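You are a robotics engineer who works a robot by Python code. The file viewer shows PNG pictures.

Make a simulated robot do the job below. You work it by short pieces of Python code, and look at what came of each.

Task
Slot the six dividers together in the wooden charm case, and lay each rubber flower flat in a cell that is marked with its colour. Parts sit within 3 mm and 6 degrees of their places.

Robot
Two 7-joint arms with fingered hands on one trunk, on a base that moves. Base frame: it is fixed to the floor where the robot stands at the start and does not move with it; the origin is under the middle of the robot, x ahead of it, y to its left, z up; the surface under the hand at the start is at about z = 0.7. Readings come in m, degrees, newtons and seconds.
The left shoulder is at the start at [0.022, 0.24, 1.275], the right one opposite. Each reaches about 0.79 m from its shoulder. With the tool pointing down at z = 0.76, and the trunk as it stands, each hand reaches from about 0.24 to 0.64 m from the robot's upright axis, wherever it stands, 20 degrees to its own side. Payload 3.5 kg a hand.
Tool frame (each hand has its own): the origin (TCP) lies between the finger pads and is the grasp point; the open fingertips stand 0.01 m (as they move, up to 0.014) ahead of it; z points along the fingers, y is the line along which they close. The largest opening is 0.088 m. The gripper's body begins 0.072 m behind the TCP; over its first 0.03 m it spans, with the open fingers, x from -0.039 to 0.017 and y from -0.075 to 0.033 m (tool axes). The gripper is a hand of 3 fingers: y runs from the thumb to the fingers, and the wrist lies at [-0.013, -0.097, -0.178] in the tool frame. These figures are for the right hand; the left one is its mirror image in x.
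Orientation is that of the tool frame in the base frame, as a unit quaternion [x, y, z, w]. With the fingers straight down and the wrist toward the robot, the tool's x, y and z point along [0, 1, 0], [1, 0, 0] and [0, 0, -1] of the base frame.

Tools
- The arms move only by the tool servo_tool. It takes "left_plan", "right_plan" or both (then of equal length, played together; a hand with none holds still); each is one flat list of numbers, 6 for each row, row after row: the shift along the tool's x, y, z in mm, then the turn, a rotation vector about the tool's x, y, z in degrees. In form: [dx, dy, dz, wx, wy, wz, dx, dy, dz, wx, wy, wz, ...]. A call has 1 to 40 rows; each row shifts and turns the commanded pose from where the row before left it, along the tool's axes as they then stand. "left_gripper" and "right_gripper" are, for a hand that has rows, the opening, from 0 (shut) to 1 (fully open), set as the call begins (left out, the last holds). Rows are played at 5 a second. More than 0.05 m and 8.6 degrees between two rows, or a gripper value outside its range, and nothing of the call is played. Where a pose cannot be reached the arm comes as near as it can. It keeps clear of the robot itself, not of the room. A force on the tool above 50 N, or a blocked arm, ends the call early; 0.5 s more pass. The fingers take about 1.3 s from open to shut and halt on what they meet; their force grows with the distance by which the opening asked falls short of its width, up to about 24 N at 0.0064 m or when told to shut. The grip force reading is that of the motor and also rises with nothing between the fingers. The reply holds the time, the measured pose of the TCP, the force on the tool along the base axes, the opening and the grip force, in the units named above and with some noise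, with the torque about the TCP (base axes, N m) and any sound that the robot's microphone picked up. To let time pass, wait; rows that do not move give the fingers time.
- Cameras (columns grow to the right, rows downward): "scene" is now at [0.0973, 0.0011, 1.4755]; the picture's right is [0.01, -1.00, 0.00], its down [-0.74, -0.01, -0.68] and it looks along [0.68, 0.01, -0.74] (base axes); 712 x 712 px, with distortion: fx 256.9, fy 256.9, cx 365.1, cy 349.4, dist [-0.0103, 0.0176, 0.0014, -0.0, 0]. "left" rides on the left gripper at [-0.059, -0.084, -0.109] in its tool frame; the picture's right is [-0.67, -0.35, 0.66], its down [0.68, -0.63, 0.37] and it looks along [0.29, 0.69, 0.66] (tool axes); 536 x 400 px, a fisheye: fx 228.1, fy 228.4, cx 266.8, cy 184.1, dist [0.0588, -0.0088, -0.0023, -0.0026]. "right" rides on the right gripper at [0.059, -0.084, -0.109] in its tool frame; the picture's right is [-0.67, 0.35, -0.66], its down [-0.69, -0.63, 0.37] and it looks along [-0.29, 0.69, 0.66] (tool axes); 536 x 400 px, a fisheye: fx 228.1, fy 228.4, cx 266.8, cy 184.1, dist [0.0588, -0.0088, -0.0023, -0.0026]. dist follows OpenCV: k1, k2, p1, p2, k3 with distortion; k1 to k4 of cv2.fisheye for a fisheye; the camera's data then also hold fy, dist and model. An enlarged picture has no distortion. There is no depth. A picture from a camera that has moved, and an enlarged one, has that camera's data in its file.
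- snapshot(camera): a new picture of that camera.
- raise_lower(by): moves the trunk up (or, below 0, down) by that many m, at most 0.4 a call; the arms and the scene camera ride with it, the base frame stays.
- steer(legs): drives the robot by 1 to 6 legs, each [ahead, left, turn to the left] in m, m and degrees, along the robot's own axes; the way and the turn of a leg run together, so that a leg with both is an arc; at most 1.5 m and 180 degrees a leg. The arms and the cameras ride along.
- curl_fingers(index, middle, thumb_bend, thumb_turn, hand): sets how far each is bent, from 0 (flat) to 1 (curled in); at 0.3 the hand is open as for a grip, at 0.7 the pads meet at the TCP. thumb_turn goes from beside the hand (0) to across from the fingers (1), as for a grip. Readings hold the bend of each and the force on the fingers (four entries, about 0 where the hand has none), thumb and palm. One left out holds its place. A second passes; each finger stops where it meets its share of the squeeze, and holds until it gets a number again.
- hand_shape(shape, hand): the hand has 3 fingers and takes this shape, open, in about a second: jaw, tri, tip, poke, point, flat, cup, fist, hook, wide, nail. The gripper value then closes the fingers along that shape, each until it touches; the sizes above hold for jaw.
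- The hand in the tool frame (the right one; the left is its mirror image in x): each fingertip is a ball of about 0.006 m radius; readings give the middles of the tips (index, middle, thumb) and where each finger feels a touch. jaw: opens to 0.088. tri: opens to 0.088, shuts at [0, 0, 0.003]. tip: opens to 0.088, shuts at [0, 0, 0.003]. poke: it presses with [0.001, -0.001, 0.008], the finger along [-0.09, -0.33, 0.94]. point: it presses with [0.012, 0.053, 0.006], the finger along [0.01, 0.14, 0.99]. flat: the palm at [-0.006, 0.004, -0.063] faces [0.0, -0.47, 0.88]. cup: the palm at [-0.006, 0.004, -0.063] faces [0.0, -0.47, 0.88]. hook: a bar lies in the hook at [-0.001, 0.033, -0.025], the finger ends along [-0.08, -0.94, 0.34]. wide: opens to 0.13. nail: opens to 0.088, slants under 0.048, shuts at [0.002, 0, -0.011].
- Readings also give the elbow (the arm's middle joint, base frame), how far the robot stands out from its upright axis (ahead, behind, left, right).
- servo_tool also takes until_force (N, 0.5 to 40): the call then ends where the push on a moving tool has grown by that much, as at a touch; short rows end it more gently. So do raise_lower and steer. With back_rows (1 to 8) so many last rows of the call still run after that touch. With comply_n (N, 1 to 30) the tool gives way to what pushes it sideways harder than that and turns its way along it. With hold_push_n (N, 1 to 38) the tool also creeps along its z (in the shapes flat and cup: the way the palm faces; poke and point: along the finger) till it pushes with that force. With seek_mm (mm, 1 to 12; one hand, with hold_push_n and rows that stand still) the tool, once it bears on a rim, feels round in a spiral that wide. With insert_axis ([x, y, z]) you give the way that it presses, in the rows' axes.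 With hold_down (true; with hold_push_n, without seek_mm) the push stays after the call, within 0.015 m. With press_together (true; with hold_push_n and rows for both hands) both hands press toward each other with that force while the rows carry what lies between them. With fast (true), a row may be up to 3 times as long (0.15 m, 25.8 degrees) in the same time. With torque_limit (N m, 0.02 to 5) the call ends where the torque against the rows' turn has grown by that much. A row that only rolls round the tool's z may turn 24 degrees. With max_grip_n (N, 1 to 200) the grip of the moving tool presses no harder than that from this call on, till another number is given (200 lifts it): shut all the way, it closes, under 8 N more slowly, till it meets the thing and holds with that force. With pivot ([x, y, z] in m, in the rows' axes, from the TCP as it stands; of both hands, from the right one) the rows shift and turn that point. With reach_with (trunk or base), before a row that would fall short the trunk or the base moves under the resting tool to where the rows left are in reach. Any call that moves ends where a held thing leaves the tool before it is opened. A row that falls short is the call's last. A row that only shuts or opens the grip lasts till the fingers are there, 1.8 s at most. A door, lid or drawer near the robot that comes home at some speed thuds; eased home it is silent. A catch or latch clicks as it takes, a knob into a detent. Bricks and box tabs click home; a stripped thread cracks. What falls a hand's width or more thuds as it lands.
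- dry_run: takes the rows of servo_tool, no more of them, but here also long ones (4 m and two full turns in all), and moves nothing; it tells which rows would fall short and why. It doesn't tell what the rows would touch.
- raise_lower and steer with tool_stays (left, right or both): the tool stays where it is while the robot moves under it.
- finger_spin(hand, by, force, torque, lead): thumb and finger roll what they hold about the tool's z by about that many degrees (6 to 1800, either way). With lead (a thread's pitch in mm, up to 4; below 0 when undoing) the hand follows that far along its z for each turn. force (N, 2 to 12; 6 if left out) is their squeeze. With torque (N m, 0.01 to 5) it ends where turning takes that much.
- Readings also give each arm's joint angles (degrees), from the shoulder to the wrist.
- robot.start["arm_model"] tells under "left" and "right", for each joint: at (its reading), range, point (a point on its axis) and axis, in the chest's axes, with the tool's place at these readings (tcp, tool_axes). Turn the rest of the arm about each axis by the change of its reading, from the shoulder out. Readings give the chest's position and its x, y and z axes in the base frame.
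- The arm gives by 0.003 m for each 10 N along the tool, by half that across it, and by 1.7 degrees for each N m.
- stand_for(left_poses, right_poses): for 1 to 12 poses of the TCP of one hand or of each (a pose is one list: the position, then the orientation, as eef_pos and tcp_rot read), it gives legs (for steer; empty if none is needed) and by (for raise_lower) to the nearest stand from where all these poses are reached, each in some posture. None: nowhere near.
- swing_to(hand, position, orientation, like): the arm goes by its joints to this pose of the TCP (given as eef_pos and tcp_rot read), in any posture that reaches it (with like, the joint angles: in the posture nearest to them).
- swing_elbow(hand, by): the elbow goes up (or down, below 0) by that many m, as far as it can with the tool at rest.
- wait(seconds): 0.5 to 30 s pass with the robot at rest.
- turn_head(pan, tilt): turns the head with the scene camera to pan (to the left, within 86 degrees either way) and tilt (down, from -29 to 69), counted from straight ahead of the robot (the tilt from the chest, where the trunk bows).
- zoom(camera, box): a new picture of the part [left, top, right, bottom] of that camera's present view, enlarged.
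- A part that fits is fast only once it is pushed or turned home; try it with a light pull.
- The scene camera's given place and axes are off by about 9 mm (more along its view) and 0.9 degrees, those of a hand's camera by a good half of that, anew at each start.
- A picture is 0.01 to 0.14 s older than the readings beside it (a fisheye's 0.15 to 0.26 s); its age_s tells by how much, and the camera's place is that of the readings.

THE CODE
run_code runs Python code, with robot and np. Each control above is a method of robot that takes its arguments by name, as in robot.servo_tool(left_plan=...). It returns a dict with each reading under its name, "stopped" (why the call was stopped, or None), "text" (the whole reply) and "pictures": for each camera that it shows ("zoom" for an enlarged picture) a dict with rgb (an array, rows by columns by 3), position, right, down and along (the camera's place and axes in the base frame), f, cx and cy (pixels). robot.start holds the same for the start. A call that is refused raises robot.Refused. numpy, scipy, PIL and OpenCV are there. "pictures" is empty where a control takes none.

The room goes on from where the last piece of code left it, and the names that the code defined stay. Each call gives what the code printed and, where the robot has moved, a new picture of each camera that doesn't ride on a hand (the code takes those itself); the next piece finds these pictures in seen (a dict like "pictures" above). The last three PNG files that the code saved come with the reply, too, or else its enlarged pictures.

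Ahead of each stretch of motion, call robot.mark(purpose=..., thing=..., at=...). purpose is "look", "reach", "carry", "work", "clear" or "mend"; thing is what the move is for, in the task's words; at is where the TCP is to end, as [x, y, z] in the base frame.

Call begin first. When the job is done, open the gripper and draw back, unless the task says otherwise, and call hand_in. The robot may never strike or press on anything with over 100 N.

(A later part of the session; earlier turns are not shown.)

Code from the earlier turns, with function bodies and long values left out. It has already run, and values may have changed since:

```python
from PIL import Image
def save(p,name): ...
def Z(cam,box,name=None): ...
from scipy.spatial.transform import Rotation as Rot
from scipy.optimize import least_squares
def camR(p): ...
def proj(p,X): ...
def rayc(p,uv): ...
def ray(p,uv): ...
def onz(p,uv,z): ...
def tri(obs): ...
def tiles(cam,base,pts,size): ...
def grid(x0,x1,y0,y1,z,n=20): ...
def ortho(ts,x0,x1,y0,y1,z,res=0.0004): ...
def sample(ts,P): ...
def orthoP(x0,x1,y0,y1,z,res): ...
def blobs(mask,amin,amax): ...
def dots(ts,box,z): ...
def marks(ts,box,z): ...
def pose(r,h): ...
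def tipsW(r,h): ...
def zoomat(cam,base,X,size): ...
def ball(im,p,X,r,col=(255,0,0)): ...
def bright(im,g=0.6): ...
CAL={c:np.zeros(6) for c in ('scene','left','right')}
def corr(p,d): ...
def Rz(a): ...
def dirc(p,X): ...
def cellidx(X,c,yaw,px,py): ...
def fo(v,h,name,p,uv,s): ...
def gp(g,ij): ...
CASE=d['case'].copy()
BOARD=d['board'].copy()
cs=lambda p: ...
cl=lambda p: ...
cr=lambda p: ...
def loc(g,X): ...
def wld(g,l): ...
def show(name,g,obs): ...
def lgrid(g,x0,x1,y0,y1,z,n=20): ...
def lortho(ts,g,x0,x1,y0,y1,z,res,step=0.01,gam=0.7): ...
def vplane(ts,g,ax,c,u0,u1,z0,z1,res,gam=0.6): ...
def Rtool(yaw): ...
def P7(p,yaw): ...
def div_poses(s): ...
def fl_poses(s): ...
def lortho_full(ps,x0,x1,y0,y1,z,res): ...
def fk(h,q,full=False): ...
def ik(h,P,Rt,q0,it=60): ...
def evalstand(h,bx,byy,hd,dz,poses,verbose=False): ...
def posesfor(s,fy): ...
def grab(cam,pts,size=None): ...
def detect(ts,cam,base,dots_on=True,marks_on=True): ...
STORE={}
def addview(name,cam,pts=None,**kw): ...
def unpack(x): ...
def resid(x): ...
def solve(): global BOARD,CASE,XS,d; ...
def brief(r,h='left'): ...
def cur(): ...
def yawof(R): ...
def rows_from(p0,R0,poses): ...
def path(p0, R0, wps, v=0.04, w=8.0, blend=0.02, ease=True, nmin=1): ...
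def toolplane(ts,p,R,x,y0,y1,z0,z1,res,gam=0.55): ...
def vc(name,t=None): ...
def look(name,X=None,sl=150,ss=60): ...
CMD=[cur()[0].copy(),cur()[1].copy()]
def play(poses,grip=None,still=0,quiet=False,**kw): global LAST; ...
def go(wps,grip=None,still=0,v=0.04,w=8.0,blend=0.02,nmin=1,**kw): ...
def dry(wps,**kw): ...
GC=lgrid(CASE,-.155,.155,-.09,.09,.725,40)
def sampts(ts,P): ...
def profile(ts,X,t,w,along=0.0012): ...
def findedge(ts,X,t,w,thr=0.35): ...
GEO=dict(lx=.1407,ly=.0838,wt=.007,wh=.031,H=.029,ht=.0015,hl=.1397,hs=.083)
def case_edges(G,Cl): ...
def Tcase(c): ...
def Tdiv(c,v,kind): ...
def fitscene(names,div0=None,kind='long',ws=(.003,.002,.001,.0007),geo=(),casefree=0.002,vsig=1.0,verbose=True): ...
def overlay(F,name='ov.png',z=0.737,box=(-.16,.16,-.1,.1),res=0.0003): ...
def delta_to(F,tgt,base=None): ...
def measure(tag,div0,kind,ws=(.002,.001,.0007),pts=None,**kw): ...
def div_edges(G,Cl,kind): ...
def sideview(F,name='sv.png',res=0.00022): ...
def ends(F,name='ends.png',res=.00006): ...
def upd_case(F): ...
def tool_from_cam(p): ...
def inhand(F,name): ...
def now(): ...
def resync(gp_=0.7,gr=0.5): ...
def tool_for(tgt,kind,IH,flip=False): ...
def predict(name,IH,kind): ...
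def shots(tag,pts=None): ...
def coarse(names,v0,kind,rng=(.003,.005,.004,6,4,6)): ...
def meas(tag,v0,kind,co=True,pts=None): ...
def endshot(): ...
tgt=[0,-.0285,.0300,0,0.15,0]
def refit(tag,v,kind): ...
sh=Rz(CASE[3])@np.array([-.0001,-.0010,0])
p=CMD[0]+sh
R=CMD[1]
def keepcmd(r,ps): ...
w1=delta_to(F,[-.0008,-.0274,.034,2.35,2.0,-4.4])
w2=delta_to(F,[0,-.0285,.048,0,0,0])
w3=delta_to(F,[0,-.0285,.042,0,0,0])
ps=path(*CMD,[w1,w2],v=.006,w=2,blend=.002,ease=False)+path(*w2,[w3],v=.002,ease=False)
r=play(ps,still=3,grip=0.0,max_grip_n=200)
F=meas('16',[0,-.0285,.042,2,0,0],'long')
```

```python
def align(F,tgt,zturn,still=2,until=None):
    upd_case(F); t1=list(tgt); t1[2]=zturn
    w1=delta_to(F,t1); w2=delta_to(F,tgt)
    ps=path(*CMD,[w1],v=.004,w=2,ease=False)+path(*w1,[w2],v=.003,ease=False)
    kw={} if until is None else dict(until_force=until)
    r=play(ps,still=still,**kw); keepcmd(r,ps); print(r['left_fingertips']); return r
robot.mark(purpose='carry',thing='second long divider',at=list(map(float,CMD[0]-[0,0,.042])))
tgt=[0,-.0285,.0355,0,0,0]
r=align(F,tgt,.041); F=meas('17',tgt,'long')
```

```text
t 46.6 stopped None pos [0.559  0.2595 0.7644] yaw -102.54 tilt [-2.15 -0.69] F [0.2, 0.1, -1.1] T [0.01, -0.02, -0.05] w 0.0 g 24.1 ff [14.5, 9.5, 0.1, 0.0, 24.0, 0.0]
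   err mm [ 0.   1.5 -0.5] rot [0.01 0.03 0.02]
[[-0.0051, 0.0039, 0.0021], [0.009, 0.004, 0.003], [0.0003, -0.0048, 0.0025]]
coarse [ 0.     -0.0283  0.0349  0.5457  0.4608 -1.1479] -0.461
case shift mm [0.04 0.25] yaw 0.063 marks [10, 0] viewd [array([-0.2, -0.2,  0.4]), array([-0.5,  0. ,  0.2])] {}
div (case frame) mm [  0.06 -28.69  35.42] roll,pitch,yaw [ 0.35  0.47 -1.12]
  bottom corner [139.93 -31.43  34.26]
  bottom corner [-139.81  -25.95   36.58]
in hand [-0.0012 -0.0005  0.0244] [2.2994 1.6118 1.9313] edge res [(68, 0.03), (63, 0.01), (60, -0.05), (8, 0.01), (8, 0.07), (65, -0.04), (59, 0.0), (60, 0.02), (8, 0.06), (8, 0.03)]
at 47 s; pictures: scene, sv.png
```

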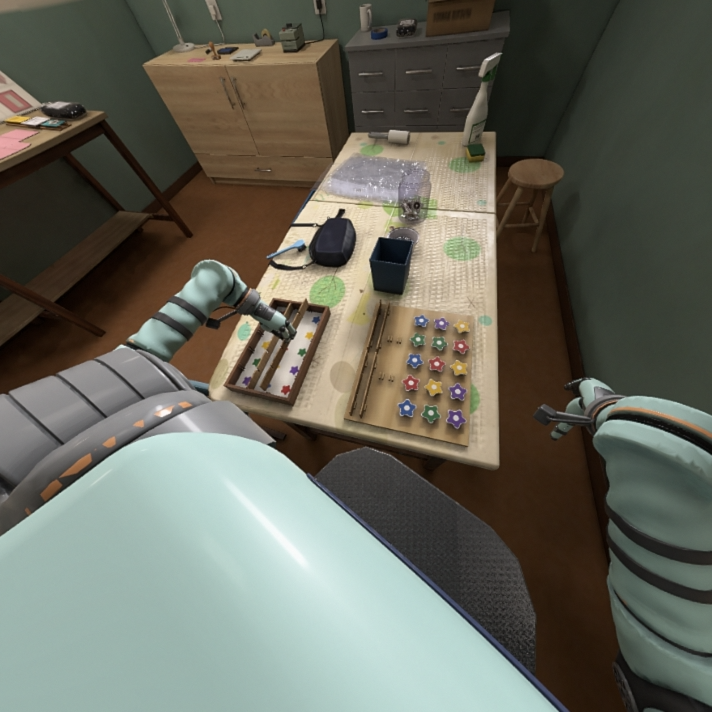

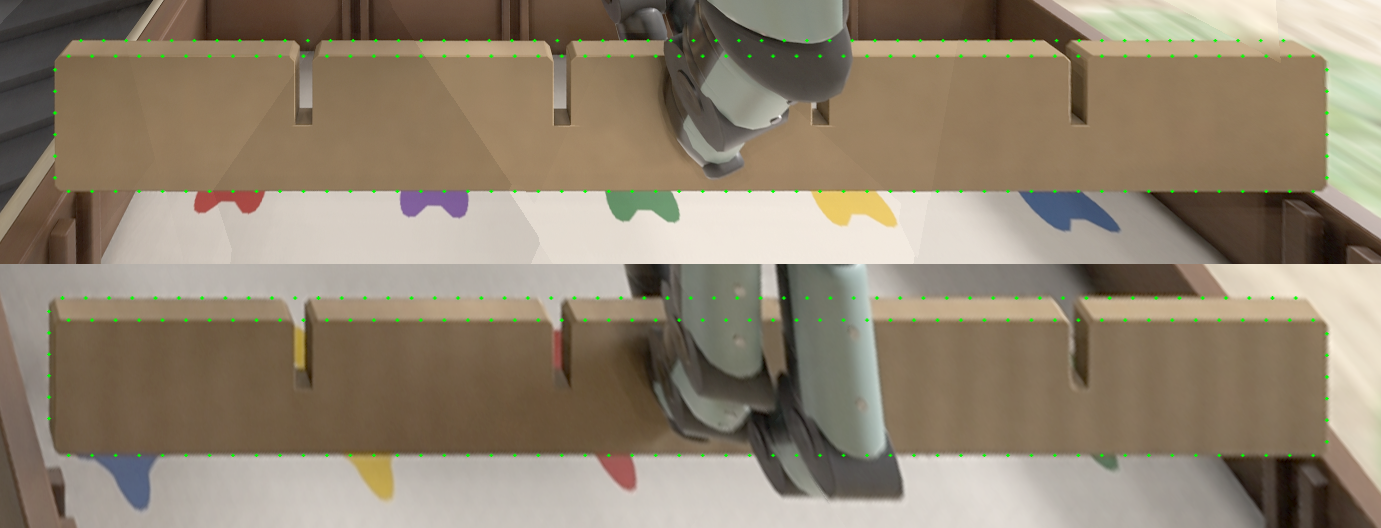

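```python
tgt=[0,-.0285,.0315,0,0,0]
r=align(F,tgt,.0355); F=meas('18',tgt,'long')
```

```text
t 47.7 stopped None pos [0.5584 0.2599 0.7617] yaw -101.51 tilt [-2.66 -1.23] F [-0.5, 0.7, -0.1] T [-0.02, 0.01, 0.0] w 0.0 g 24.2 ff [14.4, 9.7, 0.0, 0.1, 24.1, 0.1]
   err mm [-0.4  1.5  0.8] rot [-0.1  -0.07 -0.06]
[[-0.0051, 0.0039, 0.0021], [0.009, 0.004, 0.003], [0.0003, -0.0048, 0.0025]]
coarse [ 0.     -0.0277  0.0306  0.0968 -0.1502 -0.2161] -0.463
case shift mm [-0.28  0.51] yaw -0.032 marks [10, 0] viewd [array([-1.1, -0.7,  0.1]), array([-0.8,  0.1,  0.1])] {}
div (case frame) mm [ -0.04 -28.56  32.05] roll,pitch,yaw [ 0.01 -0.11 -0.12]
  bottom corner [139.86 -28.85  32.32]
  bottom corner [-139.94  -28.27   31.77]
in hand [-0.0008 -0.0002  0.0233] [2.3499 1.5374 1.9871] edge res [(68, 0.01), (61, 0.01), (60, -0.05), (8, 0.03), (8, -0.01), (64, -0.03), (60, -0.0), (59, 0.01), (8, 0.03), (8, -0.0)]
at 48 s; pictures: scene, sv.png
```

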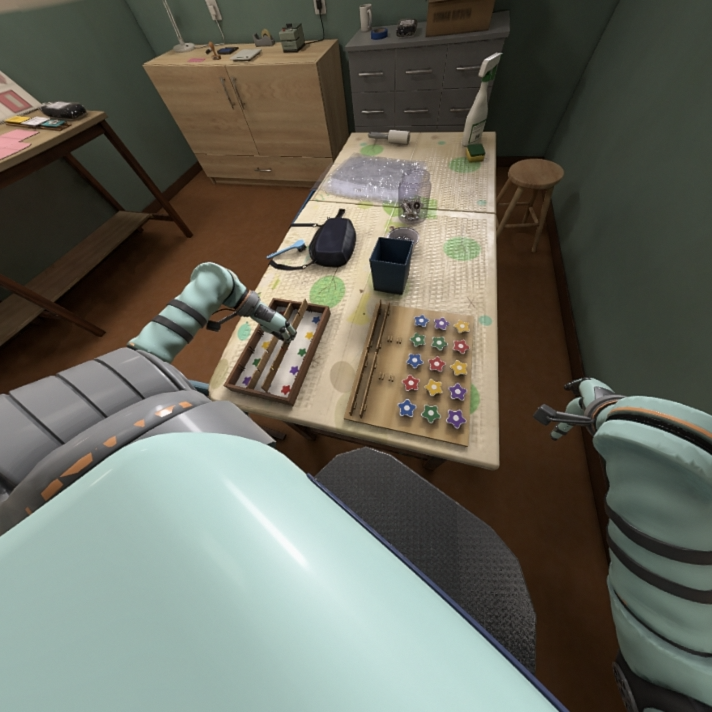

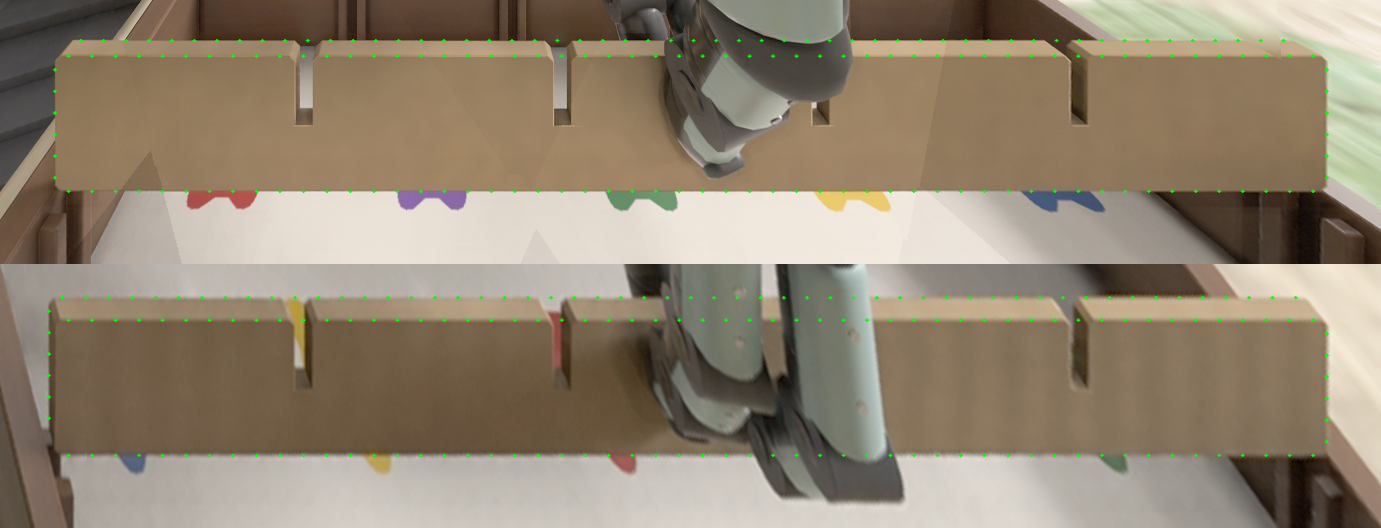

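```python
upd_case(F)
p=CMD[0].copy(); R=Rz(0.08)@CMD[1]
ps=[(p+[0,0,-.003*k],R) for k in (1,2,3,4)]
r=play(ps,still=1,until_force=3); keepcmd(r,ps); print(r['left_fingertips'])
F=meas('19',[0,-.0285,.020,0,0,0],'long')
```

```text
t 49.1 stopped None pos [0.5574 0.2586 0.7484] yaw -101.51 tilt [-2.66 -1.23] F [0.2, -0.3, 0.3] T [0.02, 0.02, 0.05] w 0.0 g 24.1 ff [14.5, 9.7, 0.0, 0.0, 24.1, 0.0]
   err mm [-1.4  0.2 -0.5] rot [-0.1  -0.07 -0.14]
[[-0.0051, 0.0039, 0.0021], [0.009, 0.004, 0.003], [0.0003, -0.0048, 0.0025]]
coarse [ 0.     -0.0289  0.0186  0.4967  0.2113 -0.0874] -0.462
case shift mm [ 0.29 -0.46] yaw 0.009 marks [10, 0] viewd [array([-0.3, -0.5,  0.1]), array([-0.5, -0.1,  0.3])] {}
div (case frame) mm [ -0.66 -28.72  19.19] roll,pitch,yaw [ 0.36  0.18 -0.03]
  bottom corner [139.24 -28.79  18.74]
  bottom corner [-140.56  -28.64   19.63]
in hand [-0.0014 -0.0008  0.0239] [2.6715 1.7981 1.9818] edge res [(68, 0.02), (64, 0.0), (61, -0.04), (8, 0.08), (8, -0.04), (64, -0.02), (59, -0.01), (58, 0.01), (8, 0.06), (6, -0.01)]
at 49 s; pictures: scene, sv.png
```

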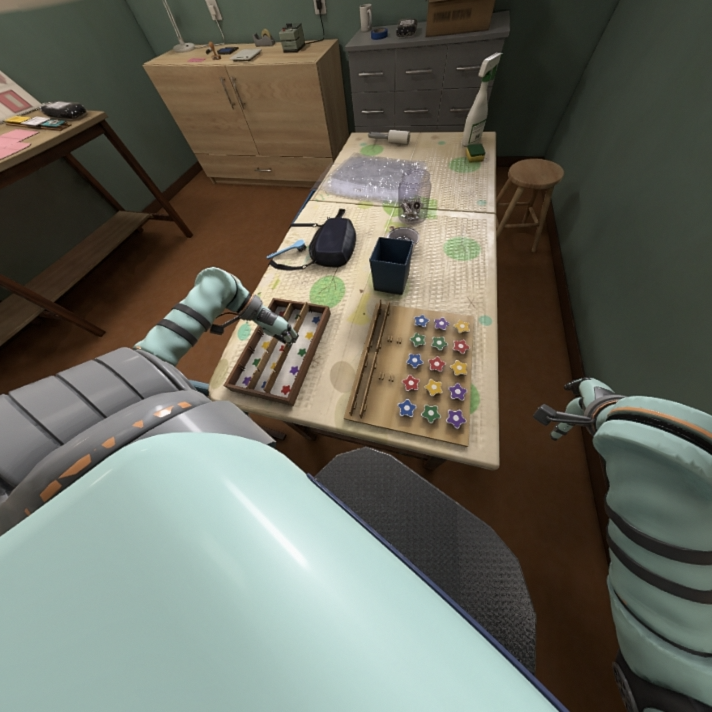

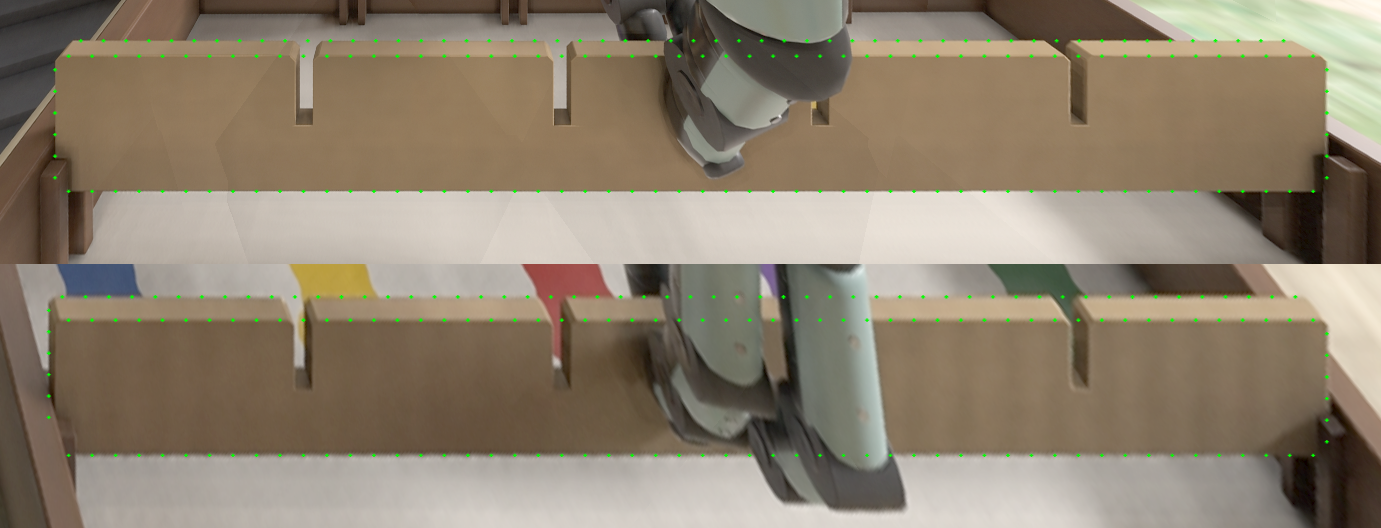

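```python
upd_case(F)
p=CMD[0]+Rz(CASE[3])@np.array([.0007,.0002,0]); R=CMD[1]
ps=[(p+[0,0,-z],R) for z in (.005,.010,.014,.017,.019,.0205)]
r=play(ps,still=1,until_force=4); keepcmd(r,ps); print(r['left_fingertips'])
F=meas('20',[0,-.0285,.0,0,0,0],'long',co=False)
```

```text
t 50.6 stopped None pos [0.5596 0.2597 0.7294] yaw -101.63 tilt [-2.66 -1.23] F [0.2, -0.6, 1.8] T [0.01, 0.0, 0.04] w 0.0 g 23.6 ff [14.0, 9.8, 0.0, 0.0, 23.9, 0.0]
   err mm [0.1 1.2 1. ] rot [-0.1  -0.07 -0.26]
[[-0.0051, 0.0039, 0.0021], [0.0077, 0.0039, 0.0031], [0.0003, -0.0048, 0.0025]]
case shift mm [-0.56  0.16] yaw 0.033 marks [9, 1] viewd [array([-0.6, -0.6,  0.3]), array([-0.8, -0.3,  0. ])] {}
div (case frame) mm [ -3.59 -28.17   0.19] roll,pitch,yaw [0.21 0.01 0.11]
  bottom corner [136.31 -27.91   0.17]
  bottom corner [-143.49  -28.43    0.2 ]
in hand [-0.0052 -0.0004  0.0238] [2.5818 1.7544 2.1888] edge res [(67, 0.08), (62, -0.03), (59, -0.08), (8, -0.25), (6, 0.13), (60, -0.09), (55, 0.04), (59, 0.04), (8, -0.0), (3, 0.34)]
at 51 s; pictures: scene, sv.png
```

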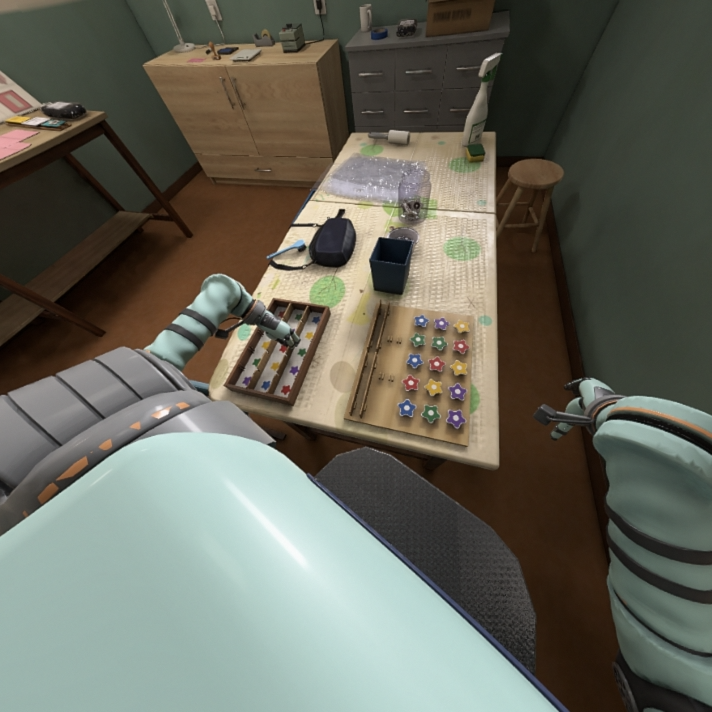

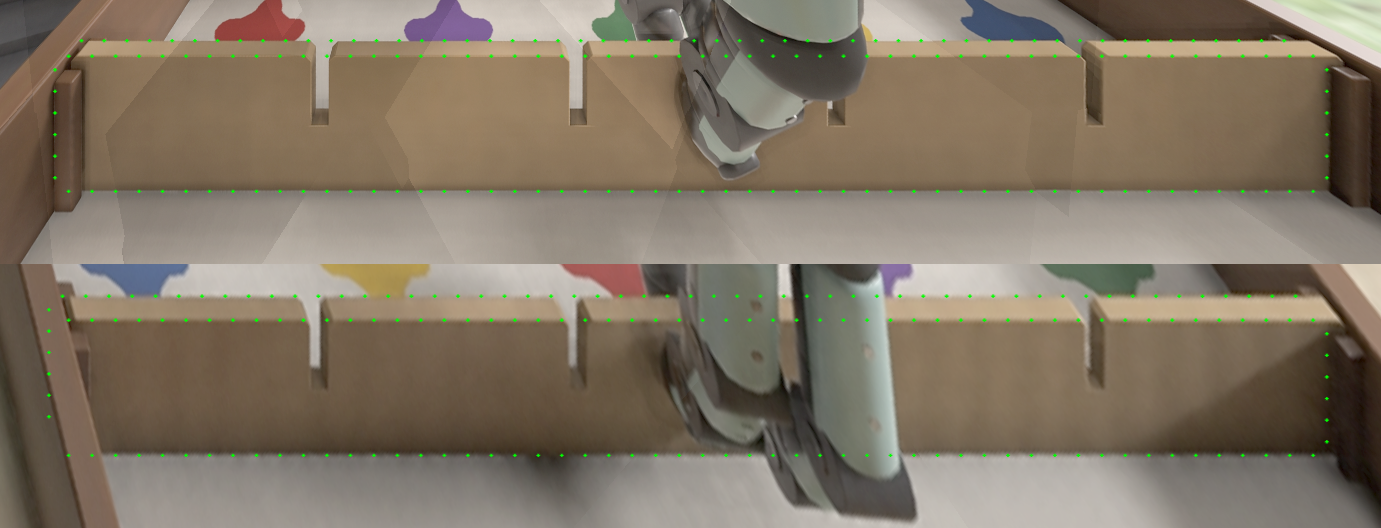

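```python
IHL=(np.array([-.0005,-.0008,.024]),Rtool(-90).T@Rot.from_rotvec([3.5,0.8,1.95],degrees=True).as_matrix())
def to_pick(lx,ly,thing,prev):
    by=BOARD[3]; p=CMD[0].copy()
    robot.mark(purpose='clear',thing=prev,at=list(map(float,p+[0,0,.03])))
    ps=[(p,CMD[1]),(p+[0,0,.004],CMD[1])]
    robot.mark(purpose='reach',thing=thing,at=list(map(float,wld(BOARD,[lx,ly,.7325]))))
    ps+=path(*ps[-1],[(p+[0,0,.036],CMD[1]),(wld(BOARD,[lx,ly,.772]),Rtool(by-90)),(wld(BOARD,[lx,ly,.751]),Rtool(by-90))],v=.04,blend=.015)
    r=play(ps,grip=0.115,still=1); print(loc(BOARD,cur()[0]),r['left_fingertips']); return r
resync(0.5,0.5)
r=to_pick(.088,.1543,'first short divider','second long divider')
shots('21',np.vstack([GC,lgrid(BOARD,-.18,.18,.14,.19,.725,30)]))
ims=[lortho([corr(t,CAL[c]) for t in STORE[n][2]],BOARD,-.18,.18,.12,.2,0.7365,0.0003) for n,c in (('s21','scene'),('l21','left'))]
ims.append(lortho([corr(t,CAL['scene']) for t in STORE['s21'][2]],CASE,-.18,.18,-.1,.1,0.7355,0.0003))
Image.fromarray(np.hstack(ims)).save('o2.png')
```

```text
t 54.1 stopped None pos [0.6347 0.0084 0.7508] yaw -98.49 tilt [0. 0.] F [0.9, 0.6, -0.6] T [0.0, -0.02, -0.02] w 0.0106 g 0.1 ff [0.0, 0.0, 0.0, 0.0, 0.0, 0.0]
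   err mm [-1.8  0.3 -0.2] rot [ 0.    0.   -0.01]
[0.0862 0.1543 0.7508] [[-0.0061, 0.0107, 0.0036], [0.0092, 0.0106, 0.0035], [0.0002, -0.0119, 0.0032]]
at 54 s; pictures: scene, o2.png
```

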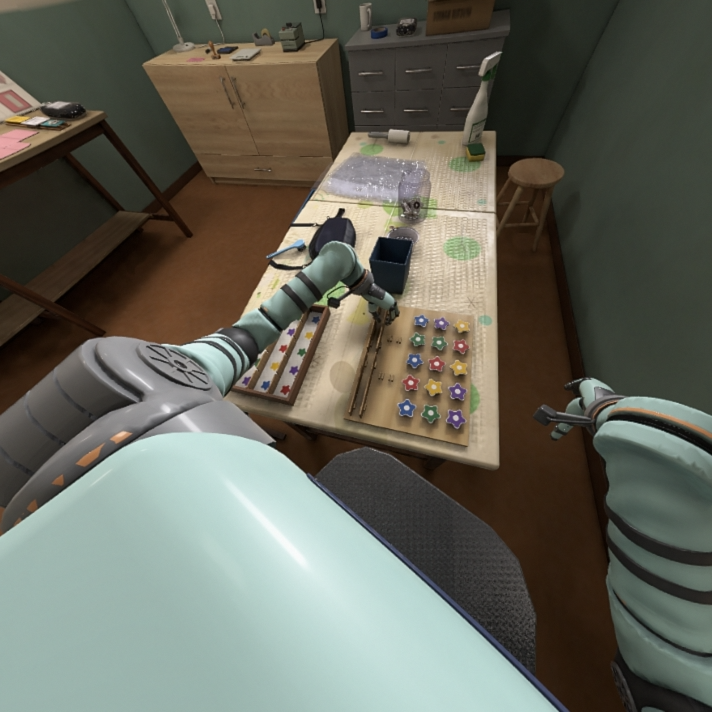

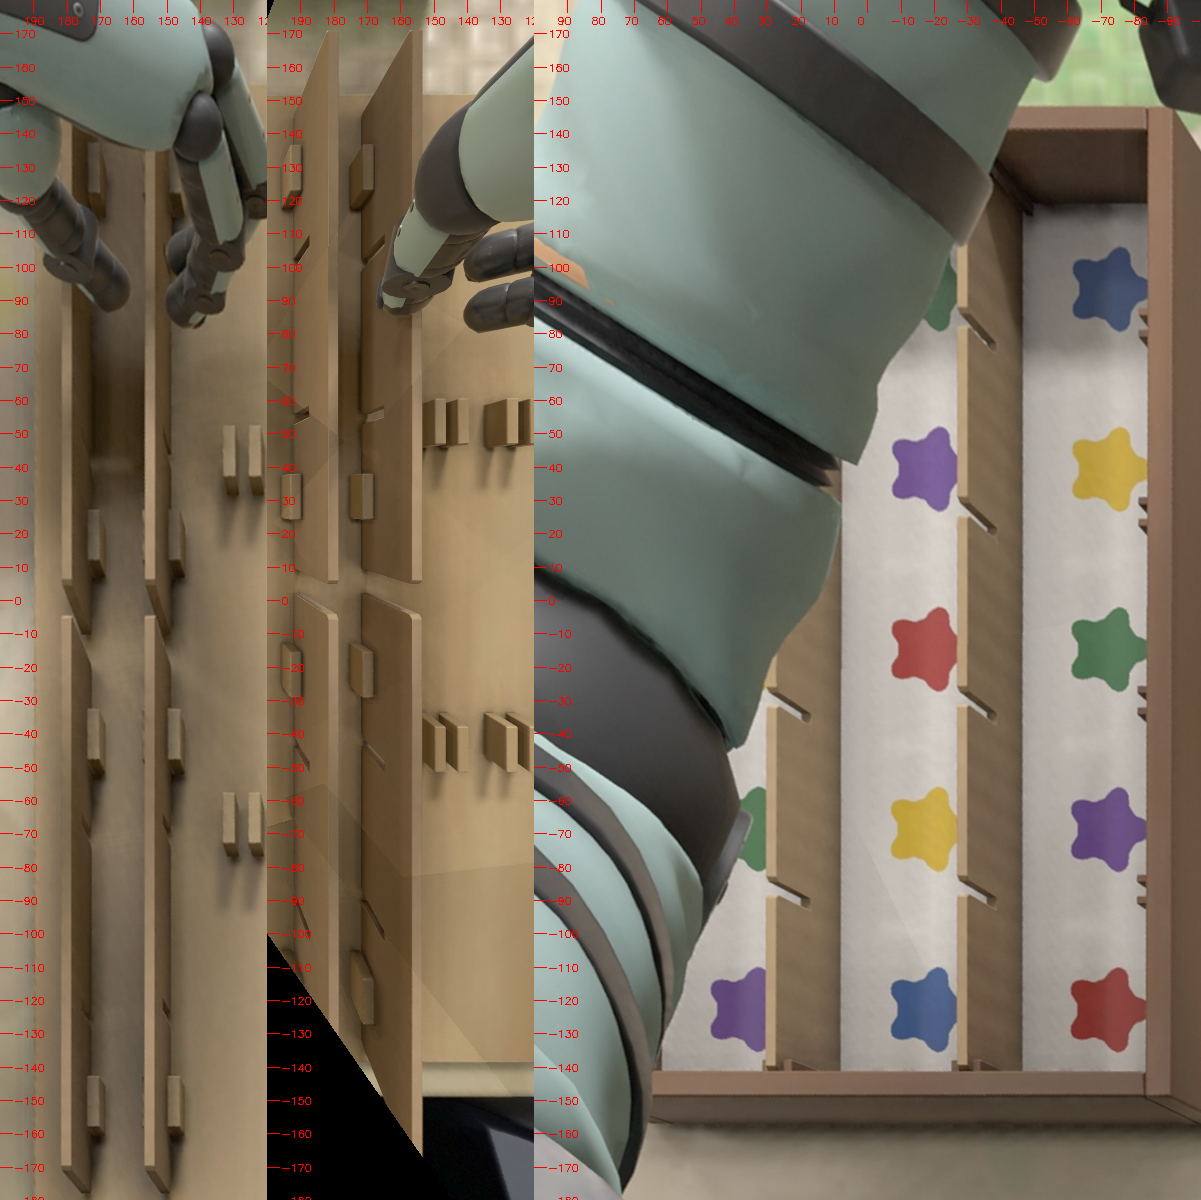

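```python
sc=corr(STORE['s21'][1],CAL['scene']); print('cup',onz(sc,[(375,290),(402,293)],0.703),onz(sc,[(370,260),(408,265)],0.80), 'pouch',onz(sc,[(330,266),(345,262)],0.71))
def pick(lx,ly):
    by=BOARD[3]; resync(0.7,0.5)
    ps=path(*CMD,[(wld(BOARD,[lx,ly,.7325]),Rtool(by-90))],v=.008)
    r=play(ps,until_force=3,still=1); keepcmd(r,ps); l=(loc(BOARD,cur()[0])+loc(BOARD,now()[0]))/2; print(l)
    if not r['stopped'] and abs(l[1]-ly)<.002 and l[2]<.7345:
        r=play([],grip=0.0,still=2); print(r['left_fingertips'],r.get('left_touch')); return True
    return False
ok=pick(.088,.1546); look('g')
```

```text
cup [[ 0.7894  0.0432  0.703 ]
 [ 0.7777 -0.0416  0.703 ]] [[ 0.8143  0.0542  0.8   ]
 [ 0.7928 -0.0545  0.8   ]] pouch [[0.8914 0.2041 0.71  ]
 [0.9106 0.1546 0.71  ]]
t 55.4 stopped None pos [0.6358 0.0084 0.7309] yaw -98.49 tilt [0. 0.] F [-1.1, 0.8, 0.5] T [0.03, 0.01, 0.0] w 0.0106 g 0.1 ff [0.0, 0.0, 0.1, 0.0, 0.0, 0.1]
   err mm [-0.8  0.  -1.6] rot [-0.    0.   -0.01]
[0.0884 0.1548 0.7311]
t 56.5 stopped None pos [0.636  0.0083 0.7309] yaw -98.49 tilt [-0.01 -0.11] F [-0.3, 1.0, 0.1] T [0.0, 0.01, 0.0] w 0.0 g 23.8 ff [13.9, 7.9, 0.0, 0.0, 21.9, 0.0]
   err mm [-0.6 -0.1 -1.6] rot [-0.01 -0.11 -0.01]
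[[-0.0065, 0.0048, 0.0028], [0.0099, 0.0048, 0.0031], [0.0001, -0.004, 0.0022]] [[-0.0064, 0.0022, 0.0019], [0.0101, 0.0026, 0.0024], [0.0002, -0.0009, 0.0024]]
at 57 s; pictures: scene, g.png
```

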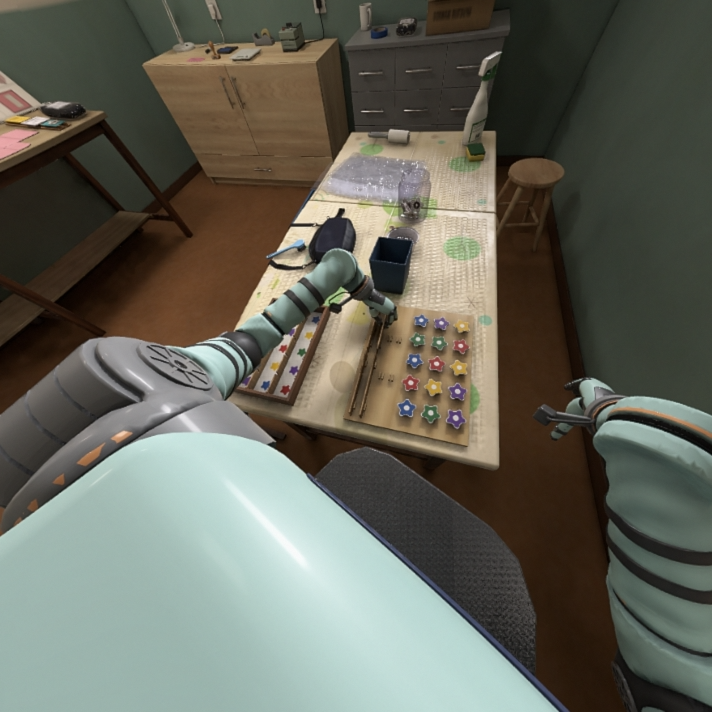

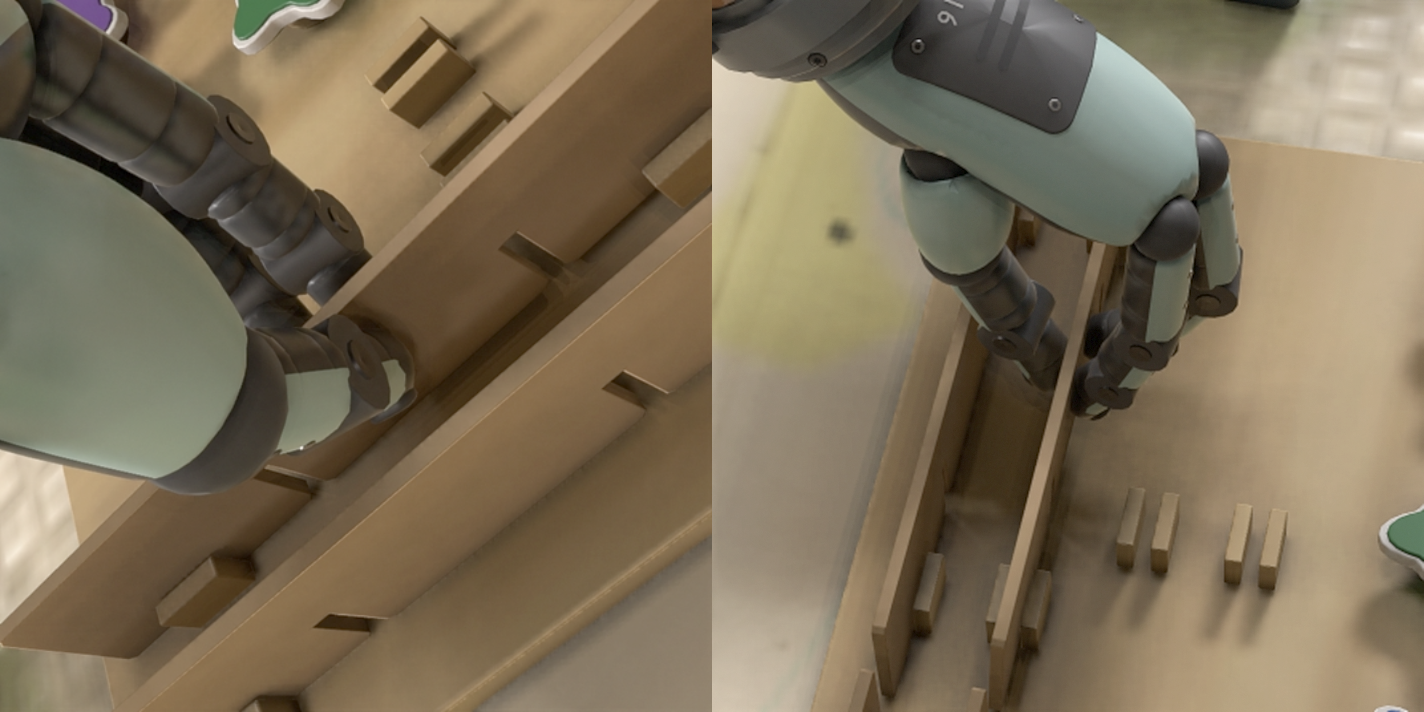

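```python
def carry_short(xs,thing,ih):
    tgt=[xs,0,.042,0,0,0]; wp=tool_for(tgt,'short',ih)
    robot.mark(purpose='carry',thing=thing,at=list(map(float,wp[0]-[0,0,.042])))
    p=CMD[0].copy()
    ps=path(*CMD,[(p+[0,0,.014],CMD[1])],v=0.008,ease=False)
    ps+=path(*ps[-1],[(p+[0,0,.052],CMD[1]),(wp[0]+[0,0,.012],wp[1]),(wp[0]+[0,0,.005],wp[1])],v=0.035,blend=0.012)
    ps+=[(wp[0]+[0,0,.002],wp[1]),wp]
    r=play(ps,still=2); print(r['left_fingertips'],r.get('left_touch'),r['left_joint angles'],r['left_elbow']); return tgt
tgt=carry_short(.0855,'first short divider',IHL)
shots('22'); save(STORE['l22'][1],'l.png')
ims=[lortho([corr(t,CAL[c]) for t in STORE[n][2]],CASE,-.16,.18,-.11,.11,0.7365,0.0003) for n,c in (('s22','scene'),('l22','left'))]
Image.fromarray(np.hstack(ims)).save('o2.png')
```

```text
t 60.9 stopped None pos [0.6469 0.2725 0.7699] yaw -11.73 tilt [ 0.62 -3.49] F [-0.3, 0.4, 0.1] T [0.01, 0.0, 0.02] w 0.0001 g 24.2 ff [13.7, 7.9, 0.0, 0.0, 21.7, 0.2]
   err mm [-0.8 -0.3 -1.8] rot [ 0.49  0.1  -0.29]
[[-0.0038, 0.005, 0.0026], [0.0074, 0.0063, 0.0036], [0.0011, -0.0037, 0.0023]] [[-0.0039, 0.0015, 0.0022], [0.0084, 0.0027, 0.0028], [0.0005, -0.0009, 0.0017]] [-12.9, 34.1, 28.7, 113.5, 56.9, -75.7, 28.3] [0.2694, 0.3732, 0.8988]
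at 61 s; pictures: scene, l.png, o2.png
```

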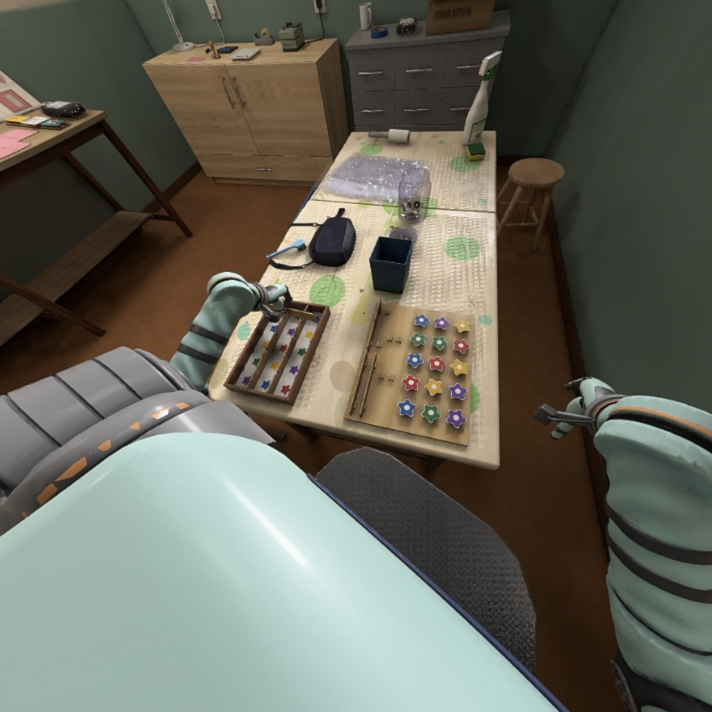

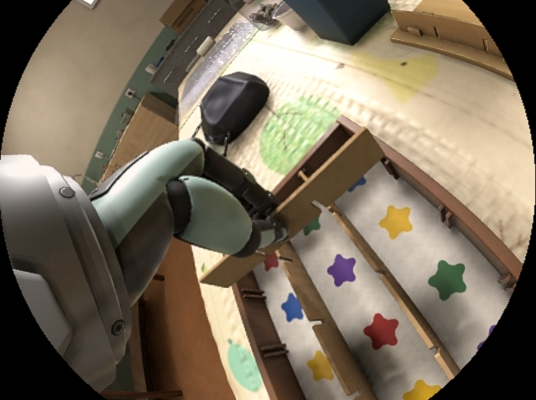

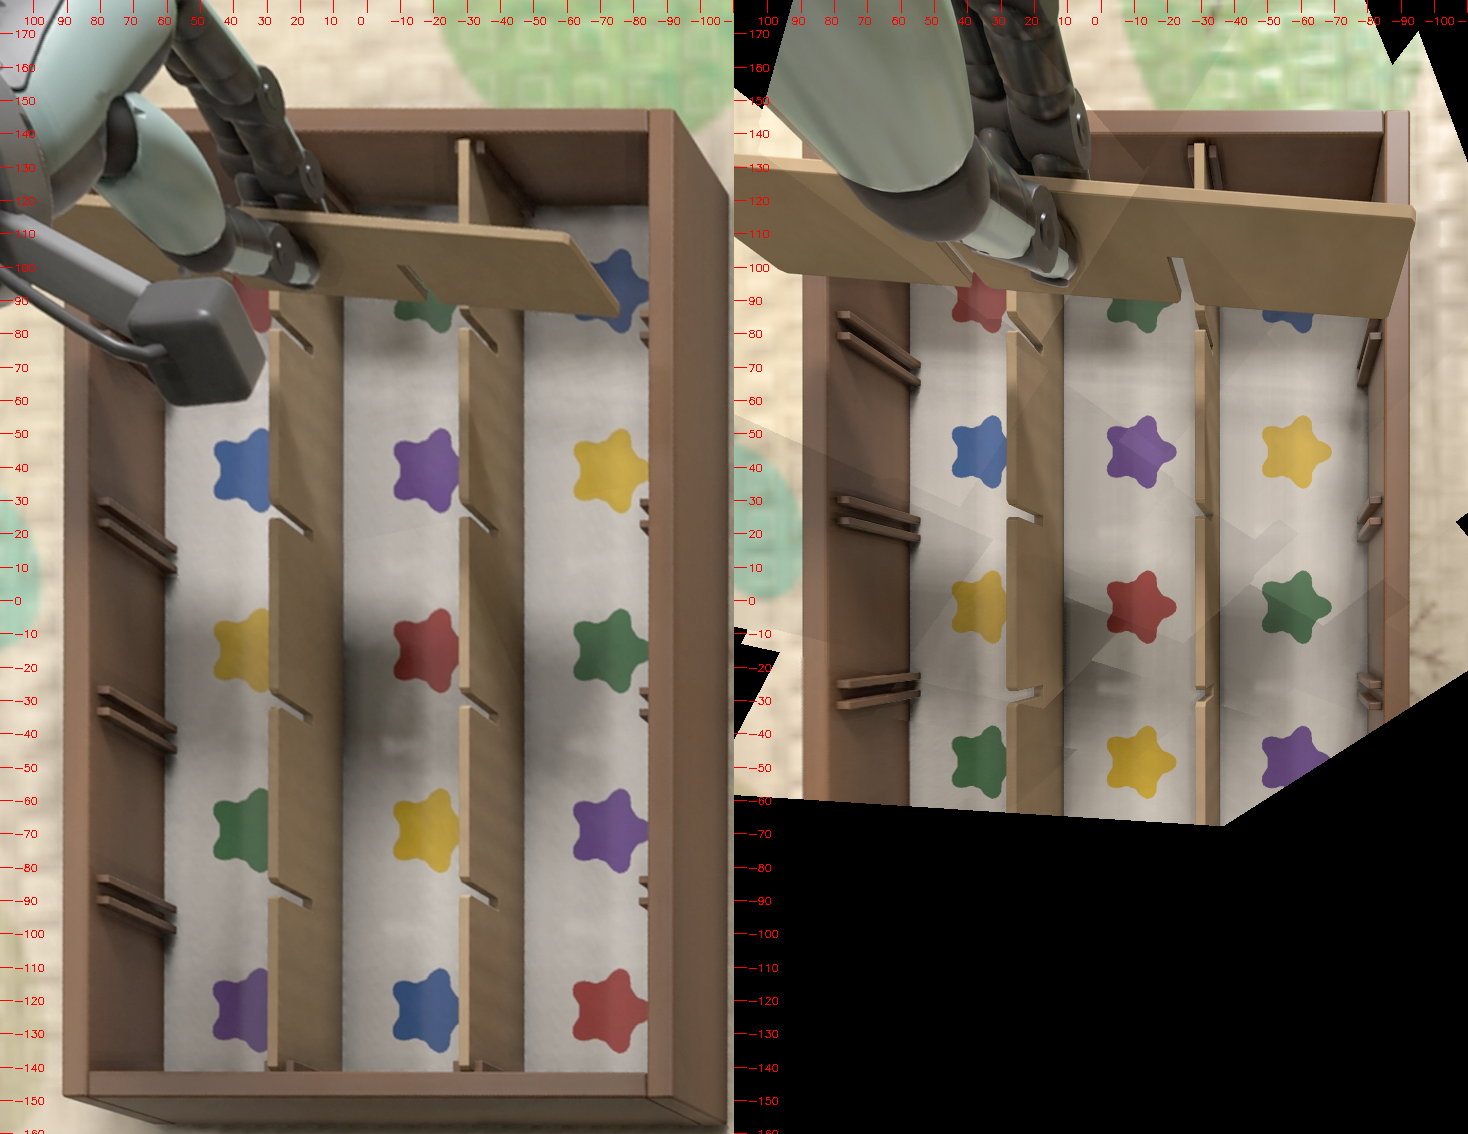

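```python
GEO['nw']=.002
def div_edges(G,Cl,kind):
    hl=G['hl'] if kind=='long' else G['hs']; ht=G['ht'];H=G['H']; sy=np.sign(Cl[1]); E=[]
    E.append((np.array([-hl+.003,sy*ht,0]),np.array([hl-.003,sy*ht,0]),True))
    E.append((np.array([-hl+.003,-sy*ht,H]),np.array([hl-.003,-sy*ht,H]),True))
    E.append((np.array([-hl+.003,sy*ht,H]),np.array([hl-.003,sy*ht,H]),True))
    for s in(1,-1):
        yy=-sy*ht if s*Cl[0]>hl else sy*ht
        E.append((np.array([s*hl,yy,.003]),np.array([s*hl,yy,H-.003]),True))
    z0,z1=(.003,.0135) if kind=='short' else (.0165,.027)
    for c in ((-.0285,.0285) if kind=='short' else (-.0855,-.0285,.0285,.0855)):
        s=np.sign(Cl[0]-c)  # the notch wall on the camera's side is a true silhouette
        E.append((np.array([c+s*G['nw'],sy*ht,z0]),np.array([c+s*G['nw'],sy*ht,z1]),True))
    return E
PLACED=[('long',.0285),('long',-.0285)]
def boxes():
    G=GEO; B=[]
    for s in(1,-1):
        B.append(([s*(G['lx']+G['wt']/2),0,G['wh']/2],[G['wt']/2,G['ly']+G['wt'],G['wh']/2]))
        B.append(([0,s*(G['ly']+G['wt']/2),G['wh']/2],[G['lx']+G['wt'],G['wt']/2,G['wh']/2]))
        for c in(-.0285,.0285):
            for t in(1,-1): B.append(([s*(G['lx']-.002),c+t*.0032,.014],[.0022,.0014,.014]))
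        for c in(-.0855,-.0285,.0285,.0855):
            for t in(1,-1): B.append(([c+t*.0032,s*(G['ly']-.002),.014],[.0014,.0022,.014]))
    for k,c in PLACED: B.append(([0,c,.015],[.14,.002,.015]) if k=='long' else ([c,0,.015],[.002,.083,.015]))
    return np.array([b[0] for b in B]),np.array([b[1] for b in B])
def hit(X,C,cen,half,t0=.0012):
    dv=C-X; L=np.linalg.norm(dv); dv=dv/L; dv=np.where(np.abs(dv)<1e-9,1e-9,dv)
    a=(cen-half-X)/dv; b=(cen+half-X)/dv; tn=np.minimum(a,b).max(1); tf=np.maximum(a,b).min(1)
    return bool(np.any((tf>np.maximum(tn,t0))&(tn<L)))
def mkvis(x,kind,hasdiv):
    pc,Rc=Tcase(x[:3]); cen,half=boxes(); pd,Rd=Tdiv(x[:3],x[3:9],kind); hl=GEO['hl' if kind=='long' else 'hs']
    def vis(X,C,ob):
        if hit(Rc.T@(X-pc),Rc.T@(C-pc),cen,half): return False
        if ob==0 and hasdiv and hit(Rd.T@(X-pd),Rd.T@(C-pd),np.array([[0,0,.015]]),np.array([[hl+.002,.003,.017]])): return False
        return True
    return vis
import inspect
def fitscene(names,div0=None,kind='long',ws=(.003,.002,.001,.0007),geo=(),casefree=0.002,vsig=1.0,verbose=True):
    V=[]
    for n in names:
        cam,base,ts=STORE[n]; V.append(dict(cam=cam,base=corr(base,CAL[cam]),ts=[corr(t,CAL[cam]) for t in ts],marks=[(ij,u) for k,ij,X,u in detect(ts,cam,base,dots_on=False)]))
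    nv=len(V); c0=np.array([CASE[0],CASE[1],CASE[3]])
    x=np.r_[c0,np.zeros(6) if div0 is None else div0,np.zeros(6*nv),[GEO[k] for k in geo]]; xi=x.copy()
    vis=mkvis(x,kind,div0 is not None)
    for v in V:
        v['marks']=[(ij,u) for ij,u in v['marks'] if all(vis(gp(CASE,ij)+Rz(CASE[3]-90+72*k)@[.0135,0,.0002],v['base']['position'],0) for k in range(5))]
    def getG(x): G=dict(GEO); G.update(zip(geo,x[9+6*nv:])); return G
    def cams(x):
        out=[]
        for i,v in enumerate(V):
            dd=x[9+6*i:15+6*i]; R=camR(v['base']); out.append((v['base']['position']+R@dd[:3],R@Rot.from_rotvec(dd[3:]).as_matrix()))
        return out
    def edges(x,i,ref):
        G=getG(x); out=[]
        for ob,(p,R) in enumerate([Tcase(x[:3])]+([Tdiv(x[:3],x[3:9],kind)] if div0 is not None else [])):
            E=case_edges(G,ref[i][ob]) if ob==0 else div_edges(G,ref[i][ob],kind)
            out+=[(p+R@a,p+R@b,ok,ob) for a,b,ok in E]
        return out
    for w in ws:
        CM=cams(x); ref=[[R.T@(CM[i][0]-p) for p,R in (Tcase(x[:3]),Tdiv(x[:3],x[3:9],kind))] for i in range(nv)]
        vis=mkvis(x,kind,div0 is not None); meas=[]
        for i,v in enumerate(V):
            ts=[dict(t,position=CM[i][0],_R=CM[i][1]) for t in v['ts']]; mm=[]
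            for k,(a,b,ok,ob) in enumerate(edges(x,i,ref)):
                L=np.linalg.norm(b-a); t=(b-a)/L; us=[]
                if ok:
                    for f in np.linspace(0,1,max(6,int(L/(.005 if ob==0 else .003)))):
                        Q=a+f*(b-a)
                        if not vis(Q,CM[i][0],ob): continue
                        X=findedge(ts,Q,t,w if ob else min(w,.0015))
                        if X is not None: us.append((X-CM[i][0])@CM[i][1])
                mm.append(np.array(us).reshape(-1,3))
            meas.append(mm)
        def res(x,split=False):
            CM=cams(x); r=[]; pc,Rc=Tcase(x[:3]); info=[]
            for i,v in enumerate(V):
                C,R=CM[i]
                for k,(a,b,ok,ob) in enumerate(edges(x,i,ref)):
                    if len(meas[i][k]):
                        n=np.cross(a-C,b-C); n/=np.linalg.norm(n); e=(meas[i][k]@R.T)@n
                        r.append(e/(0.0004 if ob==0 else 0.0002)); info.append((names[i],ob,k,len(e),round(np.median(e)*1000,2),round(np.median(np.abs(e-np.median(e)))*1000,2)))
                for ij,u in v['marks']:
                    X=pc+Rc@np.array([ij[0]*CASE[4],ij[1]*CASE[5],0]); c=(X-C)@R; r.append((c-u*np.linalg.norm(c))/0.0001)
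            if split: return info
            return np.concatenate(r)
        def allres(x):
            r=res(x); r=np.sign(r)*np.sqrt(np.log1p(r*r))
            pr=[(x[:3]-c0)/[casefree,casefree,casefree*200],(x[3:9]-xi[3:9])/[.01,.01,.01,10,5,5]]
            for i in range(nv): pr.append(x[9+6*i:15+6*i]/np.array([.0006]*3+[.0015]*3)/vsig)
            pr.append((x[9+6*nv:]-xi[9+6*nv:])/.002)
            return np.concatenate([r]+pr)
        s=least_squares(allres,x,x_scale=np.r_[.001,.001,.3,.001,.001,.001,1,.3,.3,([.001]*3+[.003]*3)*nv,[.001]*len(geo)],max_nfev=30); x=s.x
    out=dict(case=x[:3],div=x[3:9],G=getG(x),kind=kind,info=res(x,True),names=names,views=[])
    CM=cams(x)
    for i,v in enumerate(V):
        R=CM[i][1]; out['views'].append([dict(t,position=CM[i][0],right=R[:,0],down=R[:,1],along=R[:,2]) for t in v['ts']])
    out['edges']=[edges(x,i,ref) for i in range(nv)]; out['dv']=[x[9+6*i:15+6*i] for i in range(nv)]
    if verbose:
        print('case shift mm',np.round((x[:2]-c0[:2])*1000,2),'yaw',round(x[2]-c0[2],3),'marks',[len(v['marks']) for v in V],'viewd',[np.round(x[9+6*i:12+6*i]*1000,1) for i in range(nv)],{k:round(out['G'][k]*1000,2) for k in geo})
        if div0 is not None:
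            sd=np.sqrt(np.diag(np.linalg.inv(s.jac.T@s.jac)))
            print('div (case frame) mm',np.round(x[3:6]*1000,2),'roll,pitch,yaw',np.round(x[6:9],2),'sd',np.round(sd[3:6]*1000,2),np.round(sd[6:9],2))
            p,R=Tdiv(x[:3],x[3:9],kind); pc,Rc=Tcase(x[:3]); hl=out['G']['hl' if kind=='long' else 'hs']
            for sgn in(1,-1): print('  bottom corner',np.round(Rc.T@(p+R@[sgn*hl,0,0]-pc)*1000,2))
    return out
v0=predict('l22',IHL,'short'); print(v0); v0[5]-=4
v=coarse(['l22','s22'],v0,'short',rng=(.003,.003,.002,6,3,4))
F=fitscene(['l22','s22'],v,'short',ws=(.002,.0015,.001,.0007,.0005),geo=('hs','nw')); sideview(F,res=.00015); overlay(F,box=(-.05,.16,-.11,.11))
print([(i[0],i[2],i[3],float(i[4])) for i in F['info']])
```

```text
[ 0.0846 -0.0006  0.0416  0.1762 -0.4199 -0.1443]
coarse [ 0.0866 -0.0006  0.0396  3.9964  0.8722 -5.2373] -0.413
case shift mm [-0.56 -0.95] yaw -0.038 marks [3, 0] viewd [array([-0.5, -0.2, -0.1]), array([ 0. ,  0.2, -0.1])] {'hs': np.float64(81.85), 'nw': np.float64(0.41)}
div (case frame) mm [84.9  -0.78 42.87] roll,pitch,yaw [ 3.13  0.   -4.42] sd [0.13 0.2  0.18] [0.1  0.12 0.09]
  bottom corner [91.21 80.82 42.7 ]
  bottom corner [ 78.59 -82.39  43.05]
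[('l22', 1, 8, 0.45), ('l22', 2, 19, -0.07), ('l22', 3, 30, 0.02), ('l22', 4, 30, -0.03), ('l22', 5, 30, 0.0), ('l22', 9, 18, -0.16), ('l22', 10, 24, 0.04), ('l22', 11, 25, 0.26), ('l22', 12, 50, -0.01), ('l22', 13, 38, -0.07), ('l22', 14, 37, 0.08), ('l22', 16, 7, 0.0), ('l22', 17, 6, 0.02), ('l22', 18, 6, 0.03), ('s22', 0, 11, -0.15), ('s22', 1, 22, 0.25), ('s22', 2, 25, -0.18), ('s22', 3, 35, -0.04), ('s22', 4, 43, 0.13), ('s22', 5, 45, -0.04), ('s22', 7, 31, -0.14), ('s22', 8, 31, 0.14), ('s22', 10, 53, -0.05), ('s22', 11, 53, 0.04), ('s22', 12, 38, 0.01), ('s22', 13, 35, 0.03), ('s22', 14, 34, -0.02), ('s22', 15, 2, 0.16), ('s22', 16, 4, -0.03), ('s22', 17, 5, -0.0), ('s22', 18, 4, -0.22)]
at 61 s; pictures: sv.png, ov.png
```

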